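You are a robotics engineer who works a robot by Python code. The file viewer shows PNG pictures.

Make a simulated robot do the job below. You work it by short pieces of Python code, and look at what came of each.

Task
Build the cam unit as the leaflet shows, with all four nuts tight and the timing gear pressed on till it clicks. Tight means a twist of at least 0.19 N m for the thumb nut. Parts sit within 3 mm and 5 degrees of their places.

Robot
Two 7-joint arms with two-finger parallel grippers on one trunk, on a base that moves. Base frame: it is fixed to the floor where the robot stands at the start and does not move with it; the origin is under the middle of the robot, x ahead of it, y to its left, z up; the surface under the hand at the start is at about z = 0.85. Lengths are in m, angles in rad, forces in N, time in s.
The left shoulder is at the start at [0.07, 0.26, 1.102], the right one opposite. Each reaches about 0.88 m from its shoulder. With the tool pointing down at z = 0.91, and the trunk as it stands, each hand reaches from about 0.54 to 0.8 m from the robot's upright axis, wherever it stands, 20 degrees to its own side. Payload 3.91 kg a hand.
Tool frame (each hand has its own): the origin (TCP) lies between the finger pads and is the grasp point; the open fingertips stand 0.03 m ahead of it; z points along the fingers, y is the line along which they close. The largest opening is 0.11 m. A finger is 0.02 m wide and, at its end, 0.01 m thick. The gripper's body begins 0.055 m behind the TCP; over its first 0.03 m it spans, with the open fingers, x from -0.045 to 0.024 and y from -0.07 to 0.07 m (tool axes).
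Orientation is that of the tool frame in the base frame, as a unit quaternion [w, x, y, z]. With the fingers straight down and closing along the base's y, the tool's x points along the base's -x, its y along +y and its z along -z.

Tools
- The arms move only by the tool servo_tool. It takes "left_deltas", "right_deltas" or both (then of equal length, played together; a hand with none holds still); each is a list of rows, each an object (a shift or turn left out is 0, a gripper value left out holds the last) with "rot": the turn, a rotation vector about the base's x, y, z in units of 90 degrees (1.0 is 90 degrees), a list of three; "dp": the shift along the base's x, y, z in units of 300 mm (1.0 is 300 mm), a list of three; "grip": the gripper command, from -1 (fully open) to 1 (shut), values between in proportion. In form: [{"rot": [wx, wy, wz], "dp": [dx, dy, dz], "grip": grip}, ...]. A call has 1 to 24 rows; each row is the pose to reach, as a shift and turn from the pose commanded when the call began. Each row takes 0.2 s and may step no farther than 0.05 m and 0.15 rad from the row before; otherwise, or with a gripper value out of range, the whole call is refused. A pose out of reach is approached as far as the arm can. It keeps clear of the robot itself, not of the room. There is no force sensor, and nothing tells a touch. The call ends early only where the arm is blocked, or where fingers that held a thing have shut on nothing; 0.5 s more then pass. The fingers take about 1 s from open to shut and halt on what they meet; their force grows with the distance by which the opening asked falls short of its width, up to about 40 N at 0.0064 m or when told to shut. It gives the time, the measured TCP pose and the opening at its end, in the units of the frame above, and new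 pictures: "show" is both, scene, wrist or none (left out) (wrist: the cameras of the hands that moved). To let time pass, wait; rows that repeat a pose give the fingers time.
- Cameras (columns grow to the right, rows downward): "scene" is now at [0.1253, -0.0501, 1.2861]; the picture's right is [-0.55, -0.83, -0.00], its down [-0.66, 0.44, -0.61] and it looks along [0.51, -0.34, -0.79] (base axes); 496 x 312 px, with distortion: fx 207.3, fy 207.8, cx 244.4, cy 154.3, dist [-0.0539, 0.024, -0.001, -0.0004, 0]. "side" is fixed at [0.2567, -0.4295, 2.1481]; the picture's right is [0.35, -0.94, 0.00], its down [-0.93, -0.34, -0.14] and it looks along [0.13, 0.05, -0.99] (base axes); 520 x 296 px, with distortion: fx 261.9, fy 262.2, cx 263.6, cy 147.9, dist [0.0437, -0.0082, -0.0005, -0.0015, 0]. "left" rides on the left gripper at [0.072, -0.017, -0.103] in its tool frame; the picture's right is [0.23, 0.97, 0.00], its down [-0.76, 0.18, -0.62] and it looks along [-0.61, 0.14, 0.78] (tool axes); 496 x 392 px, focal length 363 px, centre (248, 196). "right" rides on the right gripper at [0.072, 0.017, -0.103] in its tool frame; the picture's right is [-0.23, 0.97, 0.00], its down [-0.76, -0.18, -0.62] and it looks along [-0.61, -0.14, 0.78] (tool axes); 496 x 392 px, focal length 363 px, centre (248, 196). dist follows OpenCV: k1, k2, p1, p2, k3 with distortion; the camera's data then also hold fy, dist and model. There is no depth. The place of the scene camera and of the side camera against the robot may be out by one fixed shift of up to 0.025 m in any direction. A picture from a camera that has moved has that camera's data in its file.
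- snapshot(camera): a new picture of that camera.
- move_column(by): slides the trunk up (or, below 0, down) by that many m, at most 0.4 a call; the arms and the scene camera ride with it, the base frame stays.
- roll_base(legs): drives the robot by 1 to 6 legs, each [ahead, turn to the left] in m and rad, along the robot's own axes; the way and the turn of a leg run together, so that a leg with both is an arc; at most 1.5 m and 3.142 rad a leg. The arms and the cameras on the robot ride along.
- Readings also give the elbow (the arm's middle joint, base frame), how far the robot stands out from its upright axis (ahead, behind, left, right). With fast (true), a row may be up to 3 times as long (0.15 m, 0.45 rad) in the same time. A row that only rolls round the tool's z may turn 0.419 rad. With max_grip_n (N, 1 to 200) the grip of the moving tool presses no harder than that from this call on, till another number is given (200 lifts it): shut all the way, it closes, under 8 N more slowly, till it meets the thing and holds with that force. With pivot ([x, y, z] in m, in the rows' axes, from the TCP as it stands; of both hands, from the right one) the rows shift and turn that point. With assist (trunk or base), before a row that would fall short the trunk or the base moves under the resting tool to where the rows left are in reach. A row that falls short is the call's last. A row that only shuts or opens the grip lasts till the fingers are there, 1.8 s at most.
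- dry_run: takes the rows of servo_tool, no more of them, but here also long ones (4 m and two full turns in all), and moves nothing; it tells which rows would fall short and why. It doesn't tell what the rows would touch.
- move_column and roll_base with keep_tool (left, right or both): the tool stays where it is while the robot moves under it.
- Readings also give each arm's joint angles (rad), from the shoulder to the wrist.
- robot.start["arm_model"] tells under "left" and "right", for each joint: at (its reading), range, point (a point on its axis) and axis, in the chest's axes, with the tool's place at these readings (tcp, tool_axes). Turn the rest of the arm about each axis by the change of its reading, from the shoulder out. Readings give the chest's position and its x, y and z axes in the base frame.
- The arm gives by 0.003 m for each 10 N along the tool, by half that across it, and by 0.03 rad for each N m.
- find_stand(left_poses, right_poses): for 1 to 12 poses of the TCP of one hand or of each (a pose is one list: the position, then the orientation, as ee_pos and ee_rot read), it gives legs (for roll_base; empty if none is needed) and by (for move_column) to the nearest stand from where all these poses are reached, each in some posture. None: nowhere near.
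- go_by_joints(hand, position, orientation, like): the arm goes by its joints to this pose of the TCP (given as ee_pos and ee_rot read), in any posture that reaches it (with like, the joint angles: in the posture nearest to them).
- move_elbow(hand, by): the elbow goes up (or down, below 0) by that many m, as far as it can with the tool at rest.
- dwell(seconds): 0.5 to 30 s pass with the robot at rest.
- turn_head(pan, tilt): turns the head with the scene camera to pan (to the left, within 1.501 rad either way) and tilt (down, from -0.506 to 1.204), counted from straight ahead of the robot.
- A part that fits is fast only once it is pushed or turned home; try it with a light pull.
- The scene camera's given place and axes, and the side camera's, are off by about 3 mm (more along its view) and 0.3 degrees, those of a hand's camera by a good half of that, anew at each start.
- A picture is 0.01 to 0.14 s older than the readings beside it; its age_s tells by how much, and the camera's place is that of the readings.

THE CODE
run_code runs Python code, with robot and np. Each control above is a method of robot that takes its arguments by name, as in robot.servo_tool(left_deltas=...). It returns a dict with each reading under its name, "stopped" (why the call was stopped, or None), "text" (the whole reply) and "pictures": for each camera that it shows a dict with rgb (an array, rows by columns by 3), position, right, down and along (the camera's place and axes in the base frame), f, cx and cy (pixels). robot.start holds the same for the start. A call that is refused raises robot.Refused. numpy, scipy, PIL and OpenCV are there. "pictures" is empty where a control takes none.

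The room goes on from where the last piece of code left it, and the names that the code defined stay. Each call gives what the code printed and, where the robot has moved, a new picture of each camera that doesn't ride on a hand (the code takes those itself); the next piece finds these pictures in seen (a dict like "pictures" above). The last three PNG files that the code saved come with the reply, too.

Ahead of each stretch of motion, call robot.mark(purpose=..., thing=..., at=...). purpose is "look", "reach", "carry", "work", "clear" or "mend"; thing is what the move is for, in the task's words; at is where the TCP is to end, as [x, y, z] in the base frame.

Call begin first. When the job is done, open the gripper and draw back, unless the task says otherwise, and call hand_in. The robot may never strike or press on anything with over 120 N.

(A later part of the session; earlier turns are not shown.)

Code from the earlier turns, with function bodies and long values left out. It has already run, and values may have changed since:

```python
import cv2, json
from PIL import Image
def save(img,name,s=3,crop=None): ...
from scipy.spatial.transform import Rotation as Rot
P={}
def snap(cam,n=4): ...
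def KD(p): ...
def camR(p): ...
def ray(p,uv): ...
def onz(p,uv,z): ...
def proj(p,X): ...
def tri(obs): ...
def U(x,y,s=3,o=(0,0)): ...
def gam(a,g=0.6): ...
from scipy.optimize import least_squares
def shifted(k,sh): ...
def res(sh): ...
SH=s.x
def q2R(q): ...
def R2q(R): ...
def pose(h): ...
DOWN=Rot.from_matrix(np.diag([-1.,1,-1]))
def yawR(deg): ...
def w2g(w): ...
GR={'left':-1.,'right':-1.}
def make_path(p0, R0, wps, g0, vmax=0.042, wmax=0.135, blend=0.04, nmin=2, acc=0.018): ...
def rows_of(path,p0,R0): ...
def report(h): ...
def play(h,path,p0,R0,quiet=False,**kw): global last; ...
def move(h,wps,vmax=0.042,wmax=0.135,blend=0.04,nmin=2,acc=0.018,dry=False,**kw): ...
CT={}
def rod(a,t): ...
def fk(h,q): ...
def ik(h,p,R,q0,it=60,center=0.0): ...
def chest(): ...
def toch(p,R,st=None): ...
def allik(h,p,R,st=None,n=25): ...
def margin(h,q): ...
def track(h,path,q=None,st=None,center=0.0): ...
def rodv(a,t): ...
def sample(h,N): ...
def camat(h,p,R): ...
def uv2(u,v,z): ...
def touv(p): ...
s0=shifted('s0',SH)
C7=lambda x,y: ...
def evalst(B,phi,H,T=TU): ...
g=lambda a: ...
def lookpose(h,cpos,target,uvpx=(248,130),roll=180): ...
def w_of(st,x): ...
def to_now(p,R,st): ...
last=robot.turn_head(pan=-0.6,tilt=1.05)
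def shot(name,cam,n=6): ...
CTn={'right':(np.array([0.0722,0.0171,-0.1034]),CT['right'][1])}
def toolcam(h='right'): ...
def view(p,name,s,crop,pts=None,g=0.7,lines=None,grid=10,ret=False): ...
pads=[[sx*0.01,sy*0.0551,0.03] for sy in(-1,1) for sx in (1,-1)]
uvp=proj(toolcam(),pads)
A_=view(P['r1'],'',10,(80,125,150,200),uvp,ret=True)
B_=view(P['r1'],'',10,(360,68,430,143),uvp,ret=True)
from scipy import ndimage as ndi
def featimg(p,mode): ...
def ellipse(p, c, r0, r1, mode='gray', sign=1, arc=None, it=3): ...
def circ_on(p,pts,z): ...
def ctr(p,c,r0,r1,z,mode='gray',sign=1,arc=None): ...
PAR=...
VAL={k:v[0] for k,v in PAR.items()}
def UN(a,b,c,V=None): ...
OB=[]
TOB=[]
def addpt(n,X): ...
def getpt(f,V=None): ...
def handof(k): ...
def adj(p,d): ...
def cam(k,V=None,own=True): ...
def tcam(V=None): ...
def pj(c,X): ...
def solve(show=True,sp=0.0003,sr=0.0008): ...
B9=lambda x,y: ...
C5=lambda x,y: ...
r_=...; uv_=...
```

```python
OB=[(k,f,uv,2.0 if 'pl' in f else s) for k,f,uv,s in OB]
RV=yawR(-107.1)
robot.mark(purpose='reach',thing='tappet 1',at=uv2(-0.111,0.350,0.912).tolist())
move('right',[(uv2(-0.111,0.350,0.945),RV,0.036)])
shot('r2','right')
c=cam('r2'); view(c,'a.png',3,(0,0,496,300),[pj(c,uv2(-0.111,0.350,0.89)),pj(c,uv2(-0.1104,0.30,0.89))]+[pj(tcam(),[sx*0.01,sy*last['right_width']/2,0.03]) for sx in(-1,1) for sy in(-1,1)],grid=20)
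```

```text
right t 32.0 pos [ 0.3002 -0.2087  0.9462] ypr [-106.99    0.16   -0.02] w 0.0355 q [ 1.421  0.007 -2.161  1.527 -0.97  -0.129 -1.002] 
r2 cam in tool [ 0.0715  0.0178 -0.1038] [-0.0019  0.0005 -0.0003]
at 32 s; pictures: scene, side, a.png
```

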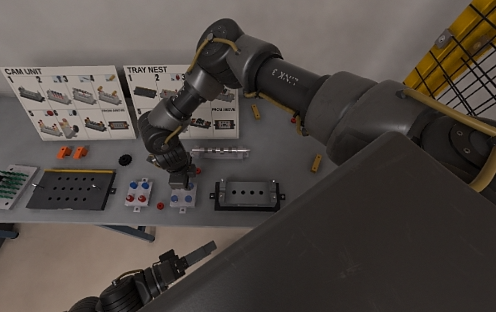

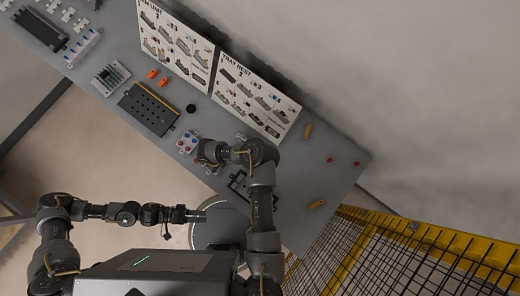

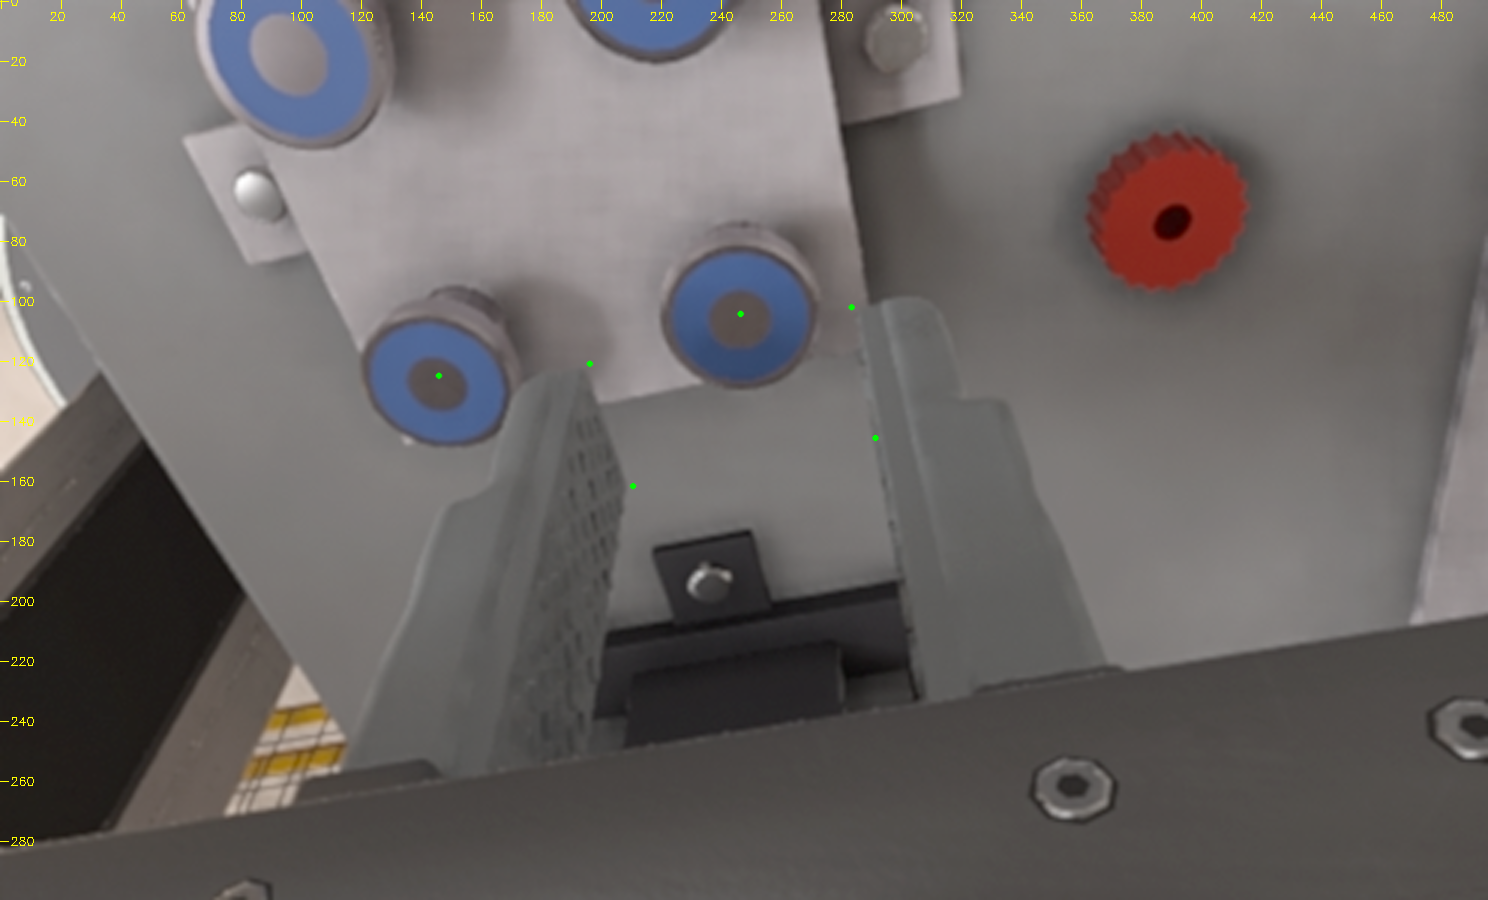

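```python
for n_,q,rr in (('v4',(437,384),(4,15)),('v2',(740,319),(4,15)),('v3',(289,55),(6,19))):
    uv2_,r2=ctr(cam('r2'),U(*q),*rr,0.89,'blue',1); OB.append(('r2',n_,uv2_,0.2)); print(n_,uv2_,r2)
addpt('nutC',uv2(-0.119,0.416,0.87))
for k,q,rr in (('r1',(1131,139),(1,7)),('r2',(1173,222),(2,11))):
    uv2_,r2=ctr(cam(k),U(*q),*rr,0.87,'R',1); OB.append((k,'nutC',uv2_,0.3)); print(uv2_,r2)
addpt('tabF',uv2(-0.175,0.31,0.853)); addpt('tabB',uv2(-0.175,0.335,0.853))
OB+=[('r1','tabF',B9(411,109),0.4),('r1','tabB',B9(608,67),0.4),('r2','tabF',np.array(U(652,547)),0.4),('r2','tabB',np.array(U(752,529)),0.4)]
solve()
for n_ in ('v2','v3','v4','nutC','tabF','tabB'): print(n_,touv(getpt(n_)))
def ring(c,X,r,axis=(0,0,1),n=48):
    ax=np.array(axis,float); a=np.cross(ax,[0.3,0.1,0.2]); a/=np.linalg.norm(a); b=np.cross(ax,a)
    return [pj(c,np.array(X)+r*(np.cos(t)*a+np.sin(t)*b)) for t in np.linspace(0,2*np.pi,n+1)]
Z=np.array([0,0,1.]); c=cam('r2')
view(c,'a.png',6,(105,60,325,180),lines=[ring(c,getpt(n_)-Z*d,0.0122) for n_ in('v2','v4') for d in (0.001,0.008)])
view(c,'b.png',6,(105,60,325,250))
```

```text
v4 [145.3471 127.7777] 0.004815807160508985
v2 [246.1718 106.1873] 0.004898670735652792
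v3 [95.8579 18.1308] 0.005039125357659821
[376.5552  46.3016] 0.00283723920504887
[390.3763  73.7383] 0.0029544010236033716
u=-317.14(1.86) v=324.73(0.61) z=922.91(1.68) yaw=-6.13(3.68) hp=31.68(0.24) zd=-23.88(0.36) sx=86.99(0.60) sy=27.73(0.31) pw=10.12(0.18) bw=39.79(0.28) zb=-63.64(0.59) pl=118.44(1.46) pv=54.47(1.30) zt=-68.59(1.60) st=28.47(0.41) left0=-0.06(1.38) left1=0.30(1.53) left2=-0.20(1.60) left3=-2.10(2.65) left4=-0.86(2.35) left5=-0.19(1.91) right0=0.85(0.42) right1=0.09(0.37) right2=0.98(0.52) right3=-3.24(2.13) right4=2.11(2.19) right5=-2.50(1.90)
l2 [-0.    0.01 -0.   -0.15 -0.06 -0.01]; r1 [ 0.14  0.27  0.1  -0.58  0.26  0.22]; r2 [-0.13 -0.27 -0.1   0.41 -0.23  0.03]; 
bad: [] cost 34.1 n 80
v2 [-0.1101  0.3499  0.8934]
v3 [-0.0607  0.3004  0.8931]
v4 [-0.1103  0.3003  0.8929]
nutC [-0.1217  0.4226  0.866 ]
tabF [-0.1778  0.3138  0.8513]
tabB [-0.1778  0.3368  0.8515]
at 32 s; pictures: a.png, b.png
```

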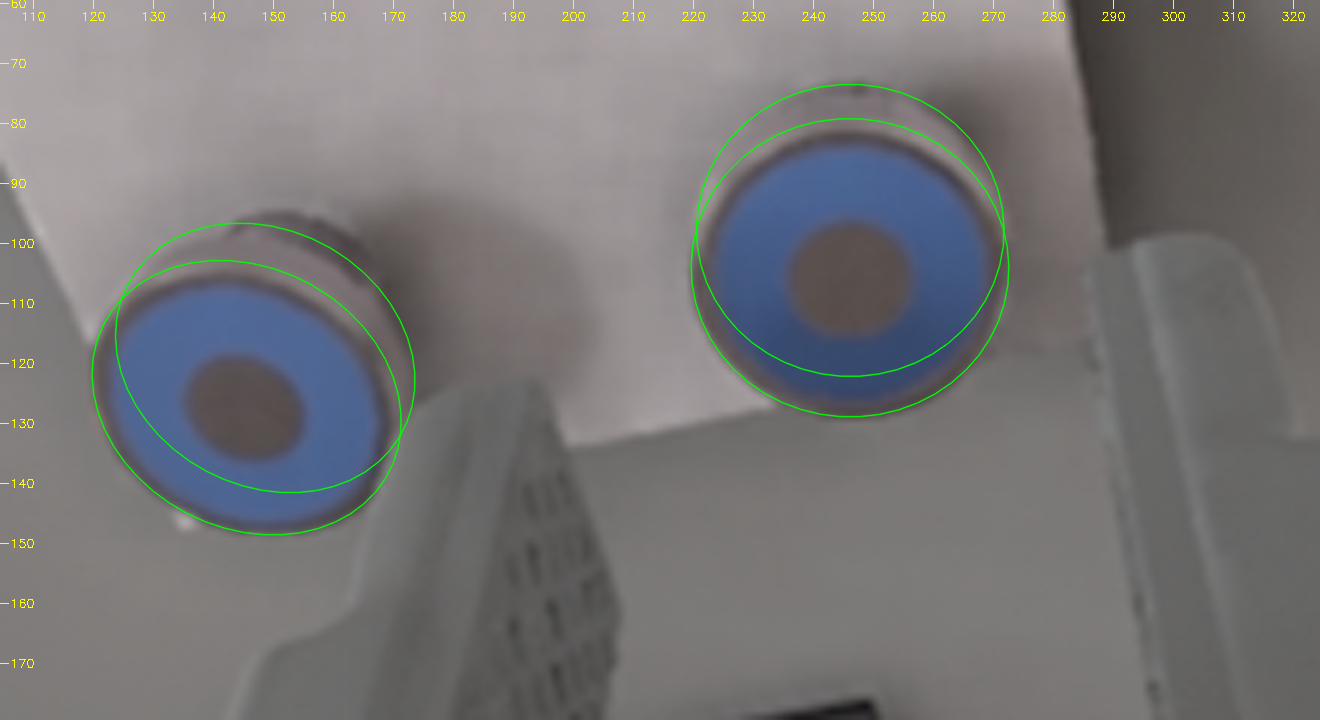

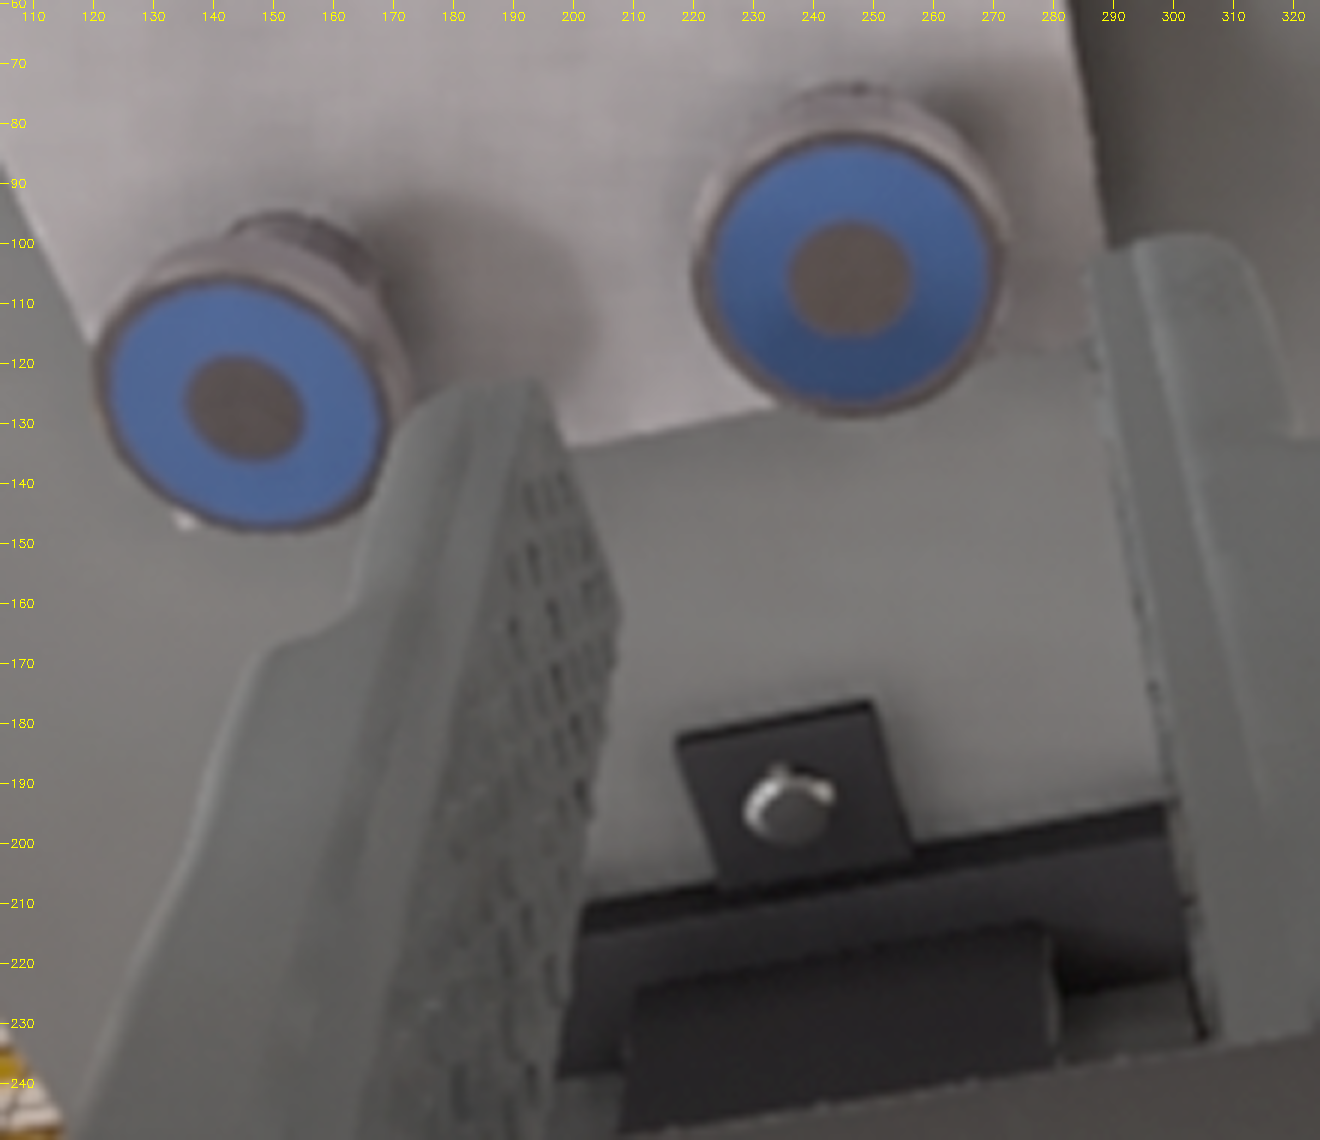

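```python
def eepose(h): return np.array(last[h+'_ee_pos'],float), q2R(last[h+'_ee_rot'])
def campose(p):
    R=Rot.from_matrix(camR(p))*CTn['right'][1].inv(); return p['position']-R.apply(CTn['right'][0]),R
def pose(h):
    if h=='left': return eepose(h)
    return campose(robot.snapshot(camera='right')['pictures']['right'])
def shot(name,cam_,n=5):
    p=snap(cam_,n); P[name]=p
    if cam_ in('left','right'):
        p['tcp'],p['R']=eepose(cam_); p['q']=np.array(last[cam_+'_joint angles']); p['w']=last[cam_+'_width']; p['chest']=chest()
    return p
def ypr(R): return (R*DOWN.inv()).as_euler('ZYX',degrees=True)
def report(h):
    p,R=pose(h); pe,Re=eepose(h); c,C=chest(); pf=c+C@fk(h,np.array(last[h+'_joint angles']))[0]
    print(h,'t',last['t'],'uvz',touv(p),'ee-cam',(touv(pe-p)*1e3).round(1),'fk-cam',(touv(pf-p)*1e3).round(1),'ypr',ypr(R).round(2),'w',last[h+'_width'],'q',np.array(last[h+'_joint angles']).round(2),'elb',touv(np.array(last[h+'_elbow'])).round(2),'STOP '+str(last['stopped']) if last['stopped'] else '')
def grip(w,force=None,h='right',quiet=False):
    global last
    g=1.0 if w is None else w2g(w); kw={} if force is None else {'max_grip_n':force}
    last=robot.servo_tool(**{h+'_deltas':[{'grip':g}]},**kw); GR[h]=g
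    if not quiet: report(h)
X=getpt('v2'); tg=np.array([X[0],X[1],0.9173]); print(touv(tg))
robot.mark(purpose='reach',thing='tappet 1',at=tg.tolist())
move('right',[(tg,RV)],nmin=4)
shot('r3','right'); c=cam('r3')
uv2_,r2=ctr(c,pj(c,X),4,16,0.893,'blue',1); print(touv(onz(c,uv2_,X[2])),r2)
p,R=pose('right'); e=onz(c,uv2_,X[2])-p; print(touv(e))
if np.hypot(e[0],e[1])<0.002 and abs(e[2]+0.024)<0.0015:
    OB.append(('r3','v2',uv2_,0.2)); grip(None,20)
shot('r4','right')
Image.fromarray(np.hstack([view(cam(k),'',5,(180,70,320,220),[pj(tcam(),[0,0,0.024])],ret=True) for k in('r3','r4')])).save('a.png')
```

```text
[-0.1101  0.3499  0.9173]
right t 33.2 uvz [-0.1103  0.3516  0.9173] ee-cam [ 1.2 -1.4  0.7] fk-cam [0.5 0.2 0.6] ypr [-106.95   -0.33   -0.05] w 0.0355 q [ 1.36 -0.02 -2.19  1.43 -0.94 -0.12 -1.06] elb [-0.27  0.44  1.32] 
[-0.1106  0.3505  0.8934] 0.0048313475787382185
[-0.0004 -0.0011 -0.024 ]
right t 34.3 uvz [-0.1101  0.3512  0.9172] ee-cam [ 1.2 -1.5  0.6] fk-cam [0.9 0.1 0.8] ypr [-106.94   -0.37   -0.07] w 0.0238 q [ 1.36 -0.02 -2.19  1.43 -0.94 -0.12 -1.06] elb [-0.27  0.44  1.32]
at 34 s; pictures: scene, side, a.png
```

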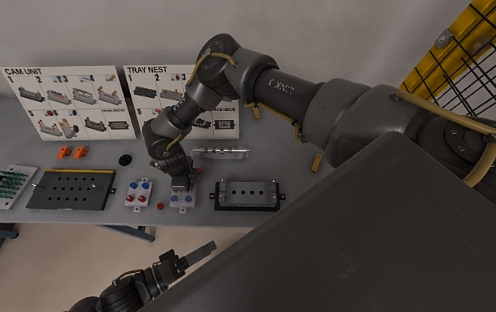

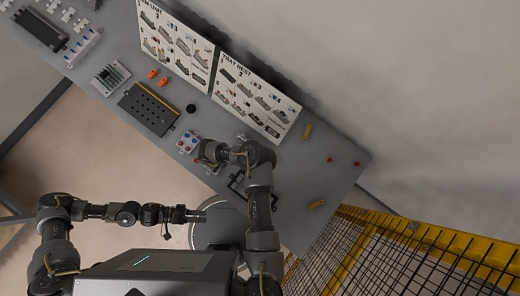

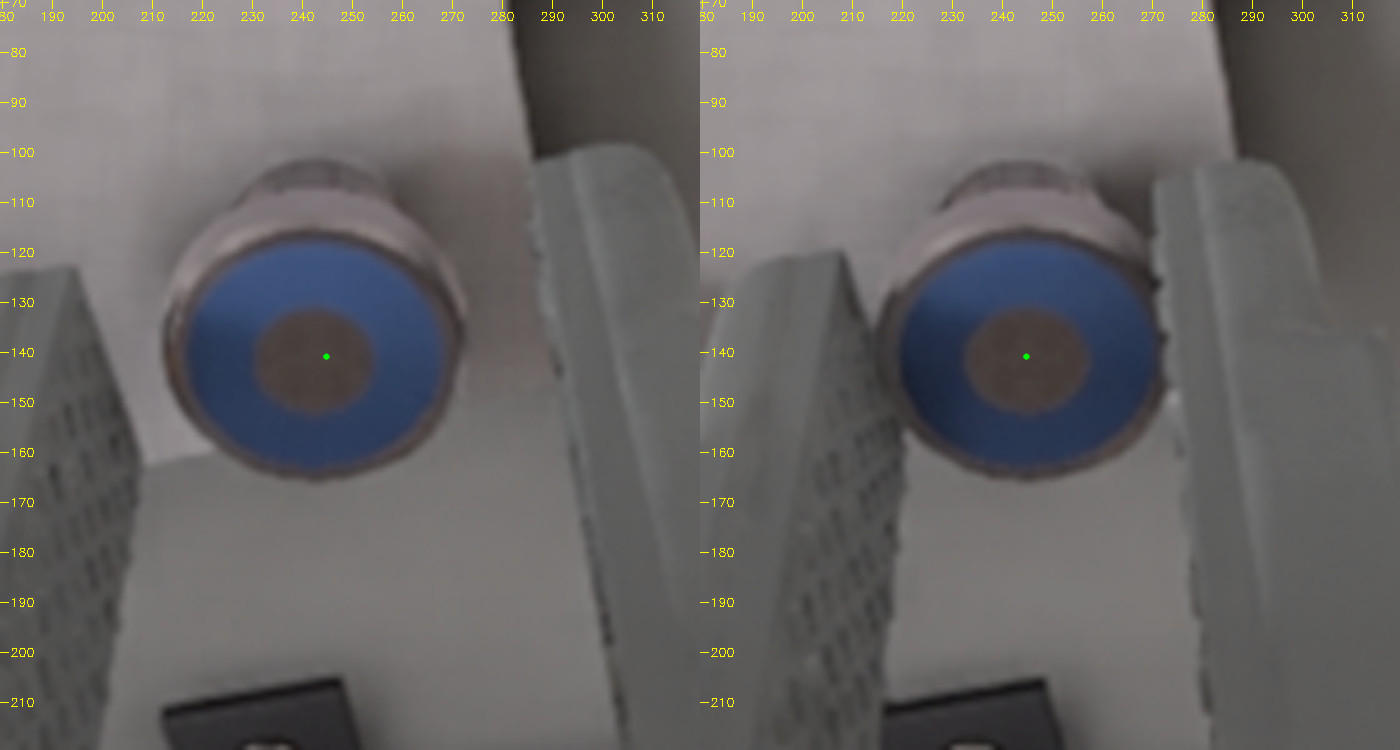

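```python
def fused(h='right'):
    pe,Re=eepose(h)
    if h=='left': return pe,Re
    pc,Rc_=campose(robot.snapshot(camera='right')['pictures']['right'])
    return (pe+pc)/2, Rot.concatenate([Re,Rc_]).mean()
CMD={'right':(tg.copy(),RV),'left':eepose('left')}
def pose(h): return CMD[h][0].copy(),CMD[h][1]
LOG=[]
def report(h):
    p,R=pose(h); pe,Re=eepose(h); c,C=chest(); F=fk(h,np.array(last[h+'_joint angles'])); pf=c+C@F[0]; Rf=Rot.from_matrix(C@F[1])
    pc,Rc_=campose(robot.snapshot(camera='right')['pictures']['right']) if h=='right' else (pe,Re)
    d=lambda x:(touv(x-p)*1e3).round(1); dr=lambda x:(touv((x*R.inv()).as_rotvec())*1e3).round(1)
    LOG.append((h,p,R,pe,Re,pc,Rc_,pf,Rf))
    print('t',last['t'],'cmd',touv(p),ypr(R).round(1),'| ee',d(pe),'cam',d(pc),'fk',d(pf),'| rot',dr(Re),dr(Rc_),'| w',last[h+'_width'],'q',np.array(last[h+'_joint angles']).round(2),'elb u',touv(np.array(last[h+'_elbow'])).round(2)[0],'H',last['chest position'][2],'STOP '+str(last['stopped']) if last['stopped'] else '')
def play(h,path,p0,R0,quiet=False,**kw):
    global last
    n=len(path); nch=-(-n//24); sz=-(-n//nch)
    for i in range(0,n,sz):
        ch=path[i:i+sz]
        last=robot.servo_tool(**{h+'_deltas':rows_of(ch,p0,R0)},**kw)
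        GR[h]=ch[-1][2]; p0,R0=ch[-1][0],ch[-1][1]; CMD[h]=(p0.copy(),R0)
        if last['stopped'] or 'short' in last['text']:
            print(last['text']); report(h); CMD[h]=fused(h); raise RuntimeError('move ended early')
    if not quiet: report(h)
    return True
H4=UN(-1.5*VAL['hp'],0,VAL['zd']); p,R=pose('right')
wp=[(p+Z*0.07,),(uv2(-0.19,0.335,1.035),),(uv2(-0.30,0.325,1.035),),(np.r_[H4[:2],0.978],)]
d=move('right',wp,dry=True,blend=0.035)
assert 'every row' in d['text']
robot.mark(purpose='carry',thing='tappet 1',at=(H4+Z*0.031).tolist())
move('right',wp,blend=0.035)
shot('r5','right'); shot('l3','left')
c=cam('r5'); view(c,'a.png',3,(0,0,496,300),[pj(c,UN(i*VAL['hp'],0,VAL['zd'])) for i in(-1.5,-.5,.5,1.5)],grid=20)
view(cam('l3'),'b.png',5,(170,20,350,240))
```

```text
11 rows; every row is in reach
t: 36.5
left_ee_pos: [0.0509, -0.2262, 1.0166]
left_ee_rot: [0.116, -0.069, 0.783, -0.607]
left_width: 0.11
left_joint angles: [0.632, 0.73, -1.894, 2.128, 0.105, -0.005, 1.913]
left_elbow: [-0.0675, 0.235, 1.1704]
right_ee_pos: [0.2479, -0.3164, 1.0331]
right_ee_rot: [0.001, 0.804, 0.594, -0.002]
right_width: 0.0001
right_joint angles: [1.573, 0.246, -2.1, 2.142, -1.115, -0.271, -0.698]
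right_elbow: [0.3768, -0.4813, 1.4052]
right joints allow a turn about the tool's z of: [3.665, -2.269]
trunk travel left (down, up): [-0.93, 0.01]
robot x, y, heading: [-0.1453, -0.3056, 0.312]
stands out: [0.512, 0.284, 0.564, 0.403]
chest position: [-0.1452, -0.3089, 1.4206]
chest axes: [[0.9508, 0.3098, 0.0001], [-0.3098, 0.9508, 0.0002], [-0.0001, -0.0002, 1.0]]
head pan, tilt: [-0.599, 1.051]
stopped in row 7 (right hand): the held thing left the tool; the commanded pose is now the measured one
t 36.5 cmd [-0.3647  0.3244  0.978 ] [-107.1    0.     0. ] | ee [135.1   5.5  55.1] cam [134.1   5.3  55.7] fk [133.6   6.4  56.1] | rot [ 0.8 -4.4  0.3] [ 2.1 -2.7  2. ] | w 0.0001 q [ 1.57  0.25 -2.1   2.14 -1.12 -0.27 -0.7 ] elb u -0.35 H 1.4206 STOP stopped in row 7 (right hand): the held thing left the tool; the commanded pose is now the measured one
Traceback (most recent call last):
  File "code26", line 32, in <module>
    move('right',wp,blend=0.035)
    ~~~~^^^^^^^^^^^^^^^^^^^^^^^^
  File "code6", line 60, in move
    return play(h,path,p0,R0,**kw)
  File "code26", line 24, in play
    print(last['text']); report(h); CMD[h]=fused(h); raise RuntimeError('move ended early')
                                                     ^^^^^^^^^^^^^^^^^^^^^^^^^^^^^^^^^^^^^^
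RuntimeError: move ended early
at 37 s; pictures: scene, side
```

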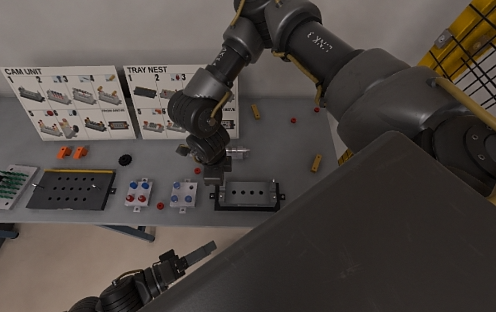

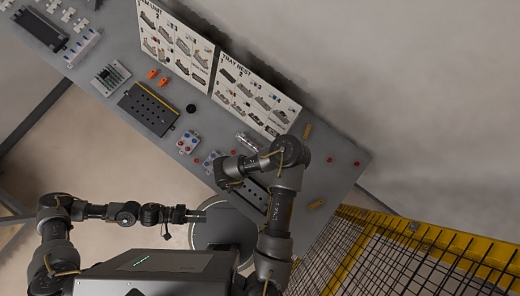

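```python
shot('r5','right'); P['s3']=snap('scene',8); shot('l3','left')
view(P['s3'],'a.png',12,(150,155,235,220))
c=cam('r5'); view(c,'b.png',3,(0,0,496,300),[pj(c,UN(i*VAL['hp'],0,VAL['zd'])) for i in(-1.5,-.5,.5,1.5)],grid=20)
view(cam('l3'),'c.png',4,(60,120,330,300))
for p_,R_,g_ in make_path(tg,RV,wp,1,blend=0.035): print(touv(p_-tg))
```

```text
[0.     0.     0.0137]
[-0.0005 -0.0001  0.0441]
[-0.0147 -0.0027  0.0757]
[-0.0458 -0.0086  0.0974]
[-0.0809 -0.0143  0.1132]
[-0.1192 -0.0185  0.1177]
[-0.1589 -0.0221  0.1176]
[-0.1952 -0.0246  0.1086]
[-0.2263 -0.0253  0.0855]
[-0.2468 -0.0254  0.0675]
[-0.2545 -0.0255  0.0607]
at 37 s; pictures: a.png, b.png, c.png
```

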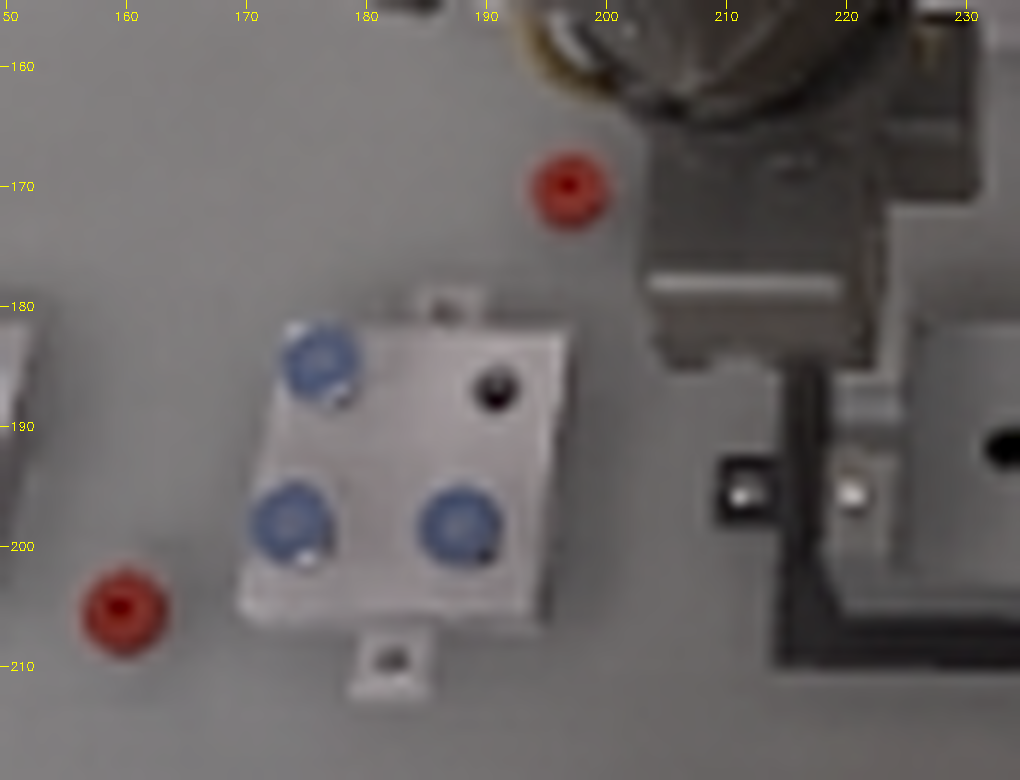

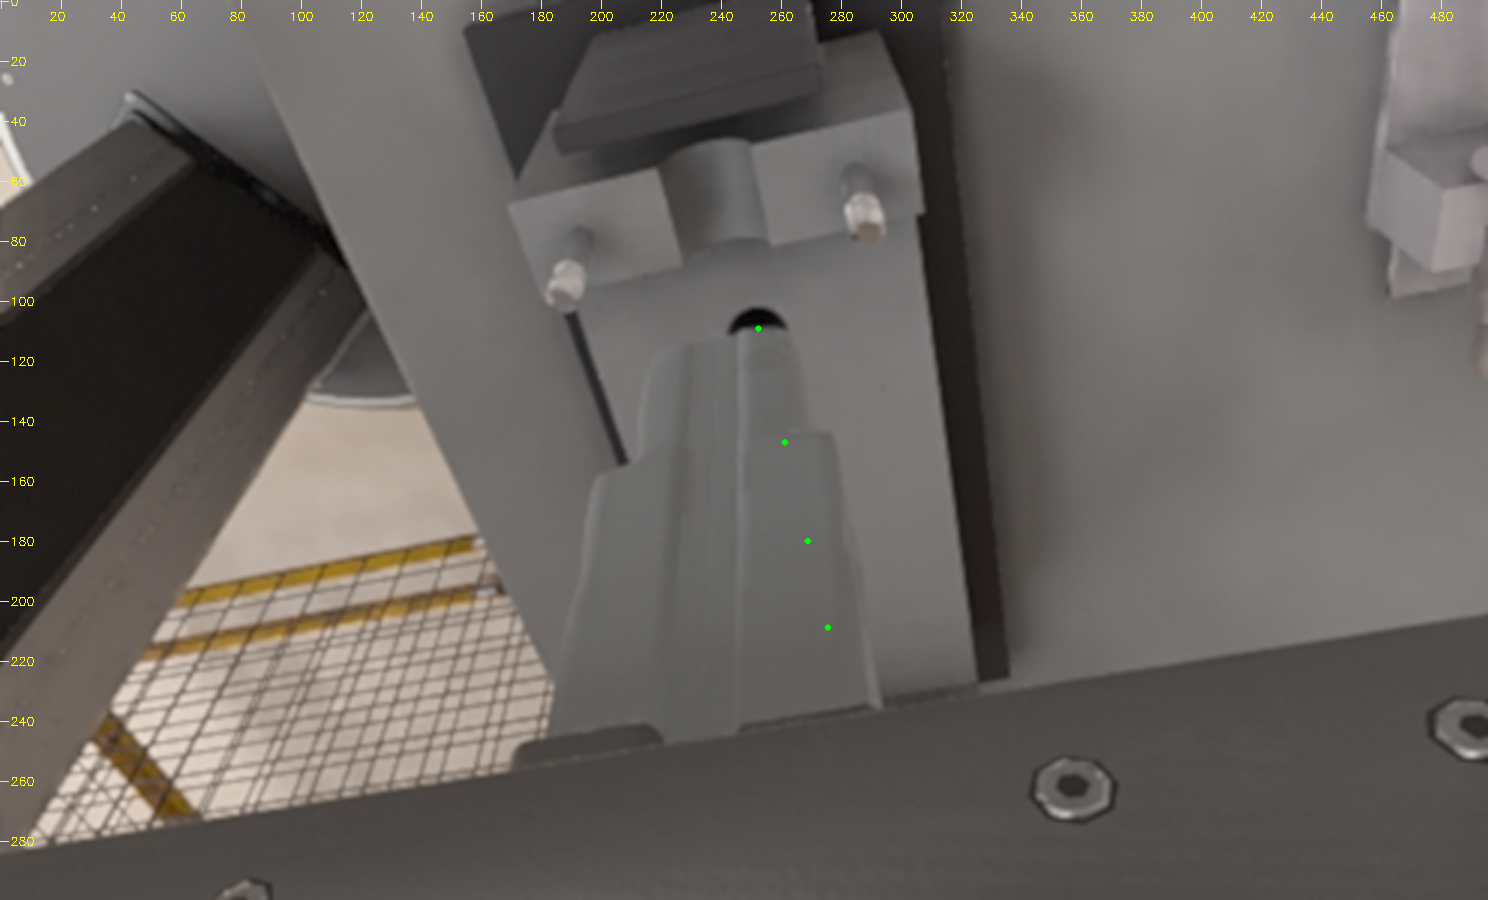

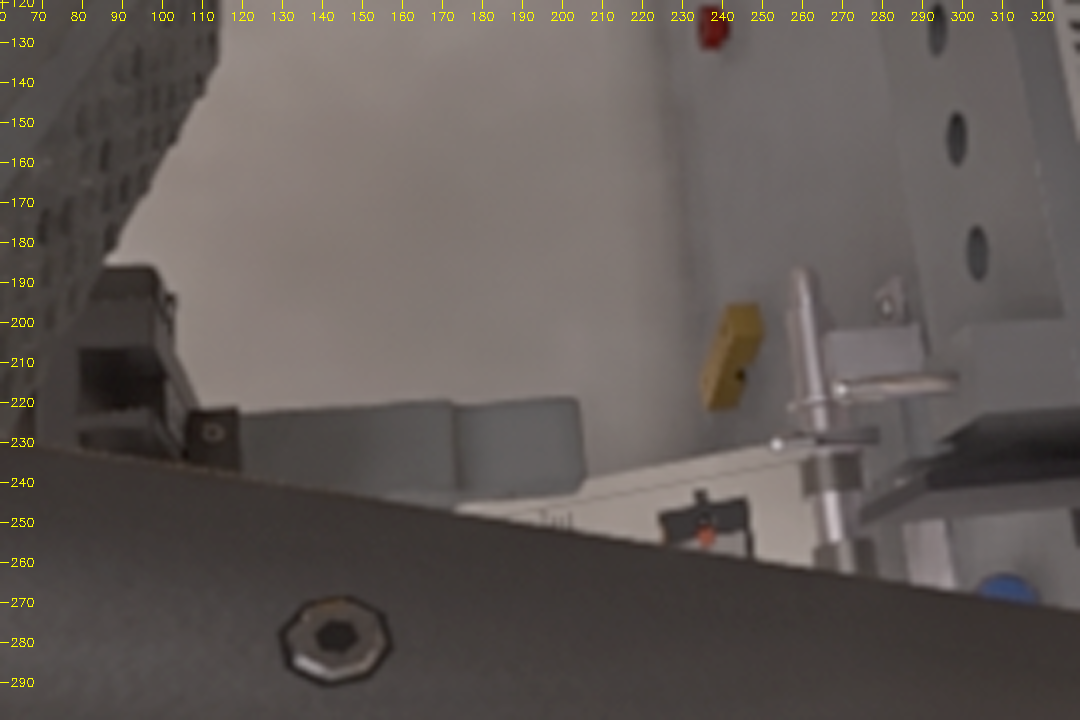

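```python
X=onz(cam('l3'),(312,273),0.863); print(touv(X))
P['side2']=snap('side',8); sd=shifted('side2',SH); view(sd,'a.png',12,(185,125,285,205),[proj(sd,X)[0]])
c=cam('r5'); view(c,'b.png',8,(150,0,325,125))
print(proj(shifted('s3',SH),X))
```

```text
[-0.1859  0.4238  0.863 ]
[[213.6036 170.9121]]
at 37 s; pictures: a.png, b.png
```

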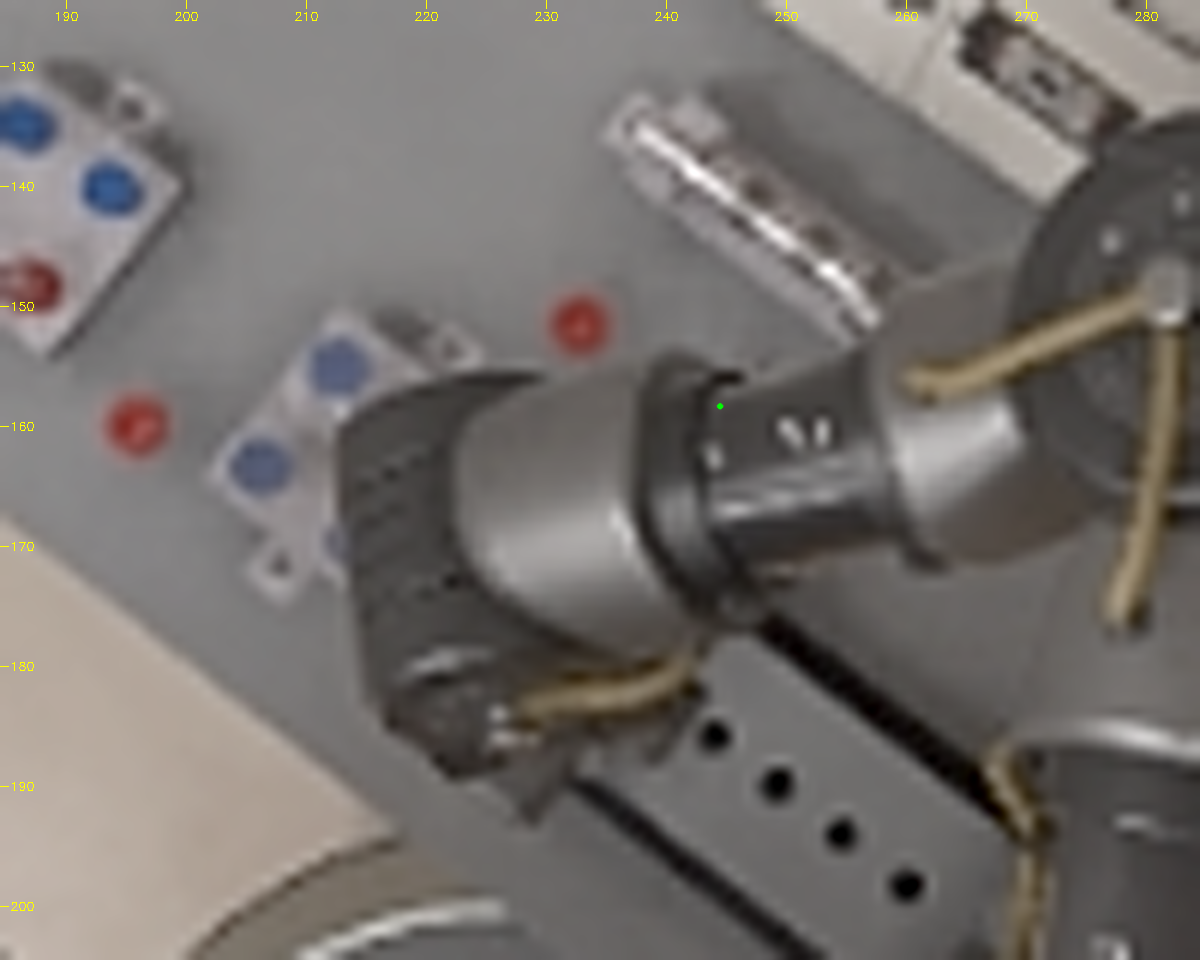

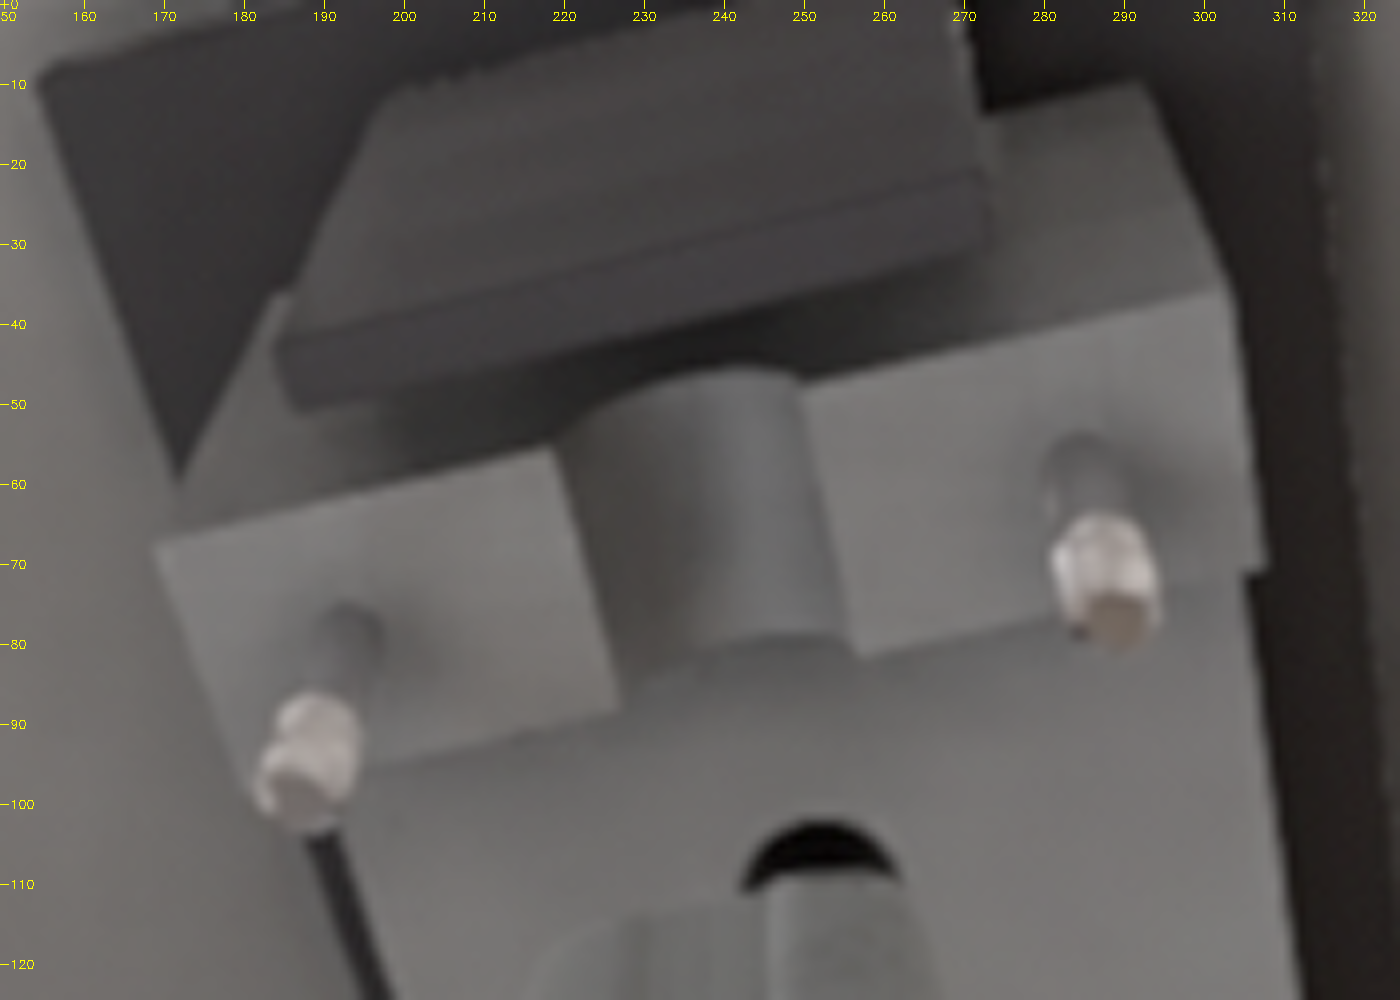

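```python
B8=lambda x,y:np.array(U(x,y,8,(150,0)))
for k,v in dict(br=(0.0095,.003),wx=(0.105,.005),wt=(0.006,.003),wy=(0.025,.005),wz=(0.012,.01)).items(): PAR[k]=v; VAL[k]=v[0]
for f,q in [('sx+pw,-bw,0',(151,543)),('sx+pw,bw,0',(1231,287)),('sx-pw,bw,0',(1270,572)),('sx+pw,-br,0',(553,444)),('sx-pw,-br,0',(622,710)),('sx+pw,br,0',(799,387)),('sx-pw,br,0',(856,659)),('sx+pw,-bw,zb',(270,295)),('sx+pw,bw,zb',(1143,79)),('sx,-sy,st',(299,798)),('sx,sy,st',(1116,621)),('wx,-wy,wz',(297,416)),('wx+wt,-wy,wz',(272,345)),('wx+wt,wy,wz',(984,170)),('wx,wy,wz',(993,243))]: OB.append(('r5',f,B8(*q),0.4))
OB+=[('r1','wx+wt,-wy,wz',B9(378,755),0.6),('r1','wx+wt,wy,wz',B9(850,670),0.6),('l2','wx+wt,wy,wz',C5(271,1230),0.6),('l2','wx+wt,-wy,wz',C5(357,1188),0.6)]
solve(sp=0.0006,sr=0.001)
p,R=pose('right'); CMD['right']=(p,R)
tg=uv2(-0.165,0.425,0.985)
robot.mark(purpose='mend',thing='dropped tappet',at=tg.tolist())
move('right',[(uv2(-0.20,0.39,1.025),RV,0.04),(tg,RV,0.06)])
shot('r6','right'); c=cam('r6'); view(c,'a.png',3,(0,0,496,300),grid=20)
```

```text
u=-318.81(1.18) v=324.75(0.55) z=921.87(1.19) yaw=-3.80(2.51) hp=31.84(0.21) zd=-23.94(0.31) sx=87.42(0.51) sy=27.81(0.19) pw=10.17(0.09) bw=39.98(0.21) zb=-63.84(0.49) pl=118.96(1.40) pv=54.76(1.29) zt=-68.88(1.58) st=28.75(0.32) left0=0.42(1.23) left1=-0.95(1.24) left2=-0.89(1.52) left3=-2.03(2.52) left4=-0.38(2.31) left5=-1.19(1.76) right0=0.94(0.38) right1=0.26(0.34) right2=0.94(0.51) right3=-2.17(1.89) right4=1.48(1.93) right5=-1.98(1.72) br=9.11(0.13) wx=106.48(0.61) wt=4.71(0.19) wy=24.29(0.17) wz=9.70(0.46)
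l2 [ 0.04 -0.09 -0.08 -0.23 -0.04 -0.13]; r1 [ 0.27  0.8   0.01 -0.63  0.2   0.23]; r2 [ 0.   -0.08  0.03  0.13 -0.08  0.01]; r3 [-0.44 -0.11 -0.02  0.04 -0.18 -0.03]; r5 [ 0.25 -0.65 -0.1   0.35  0.06  0.32]; 
bad: [] cost 48.7 n 120
t 38.1 cmd [-0.165  0.425  0.985] [-107.1    0.     0. ] | ee [-0.6  0.3  0.2] cam [-0.7  0.1 -0.7] fk [-0.6  0.9  0. ] | rot [-0.4 -2.8  1.9] [-0.3 -3.3  4.3] | w 0.0603 q [ 1.5   0.24 -2.11  1.64 -1.02 -0.11 -1.14] elb u -0.35 H 1.4206
at 38 s; pictures: scene, side, a.png
```

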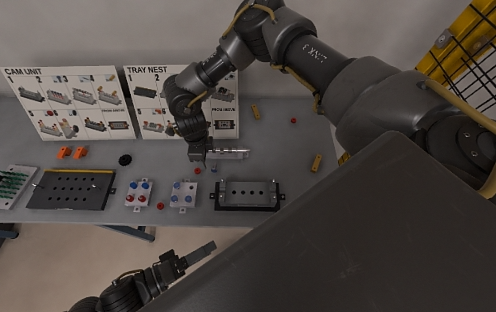

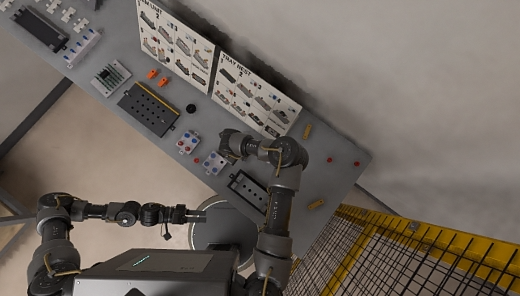

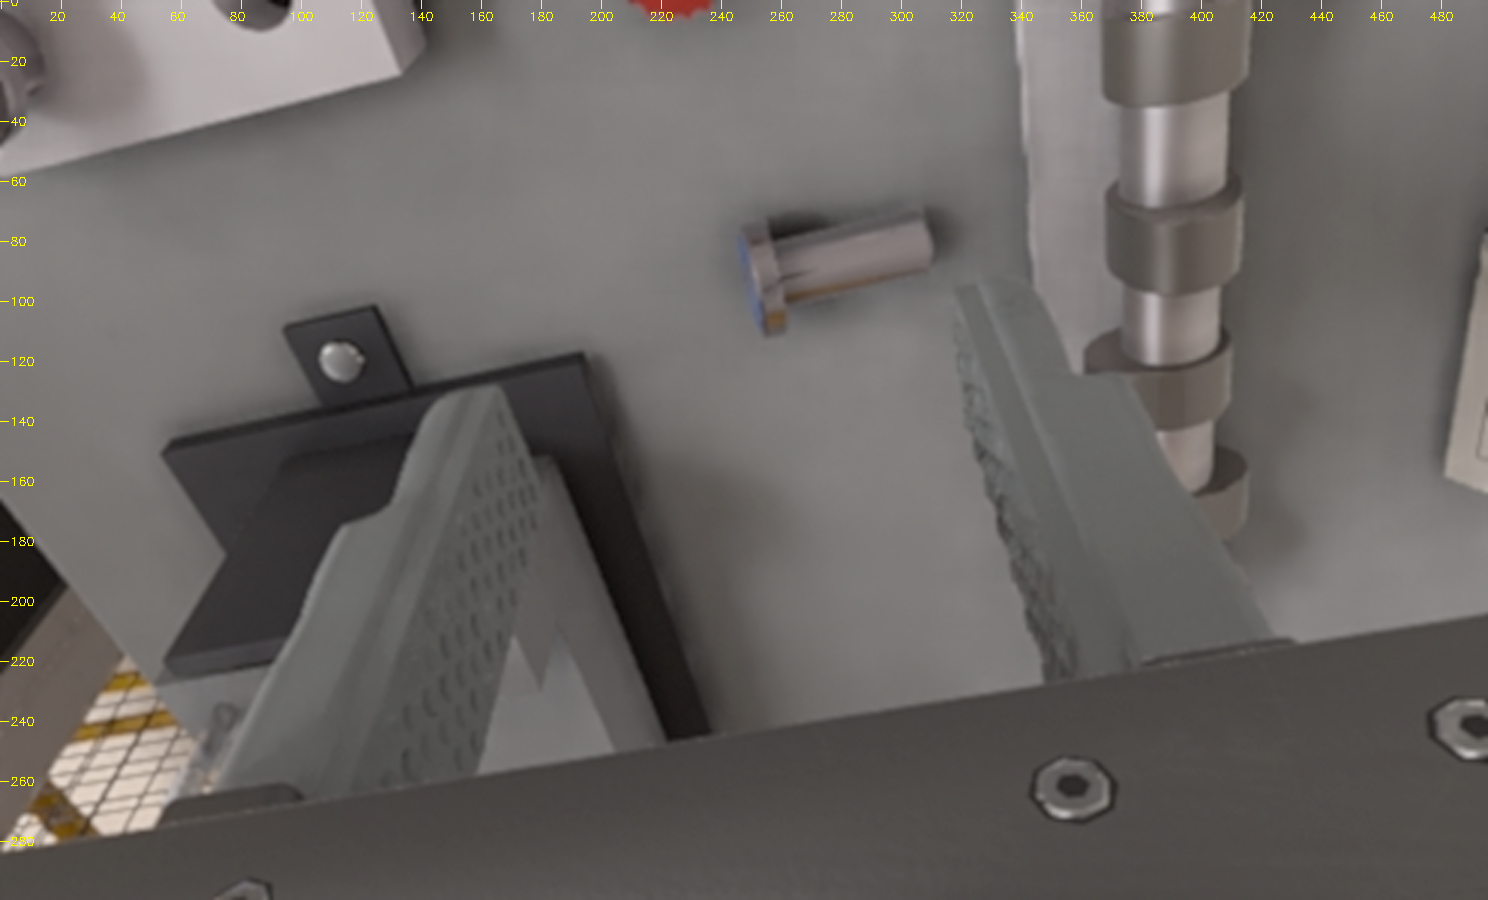

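```python
c=cam('r6'); view(c,'a.png',14,(235,55,325,120),g=0.8)
shot('l4','left'); view(cam('l4'),'b.png',14,(285,245,340,280))
view(cam('r1'),'c.png',20,(275,200,315,240),g=0.5)
```

```text
at 38 s; pictures: a.png, b.png, c.png
```

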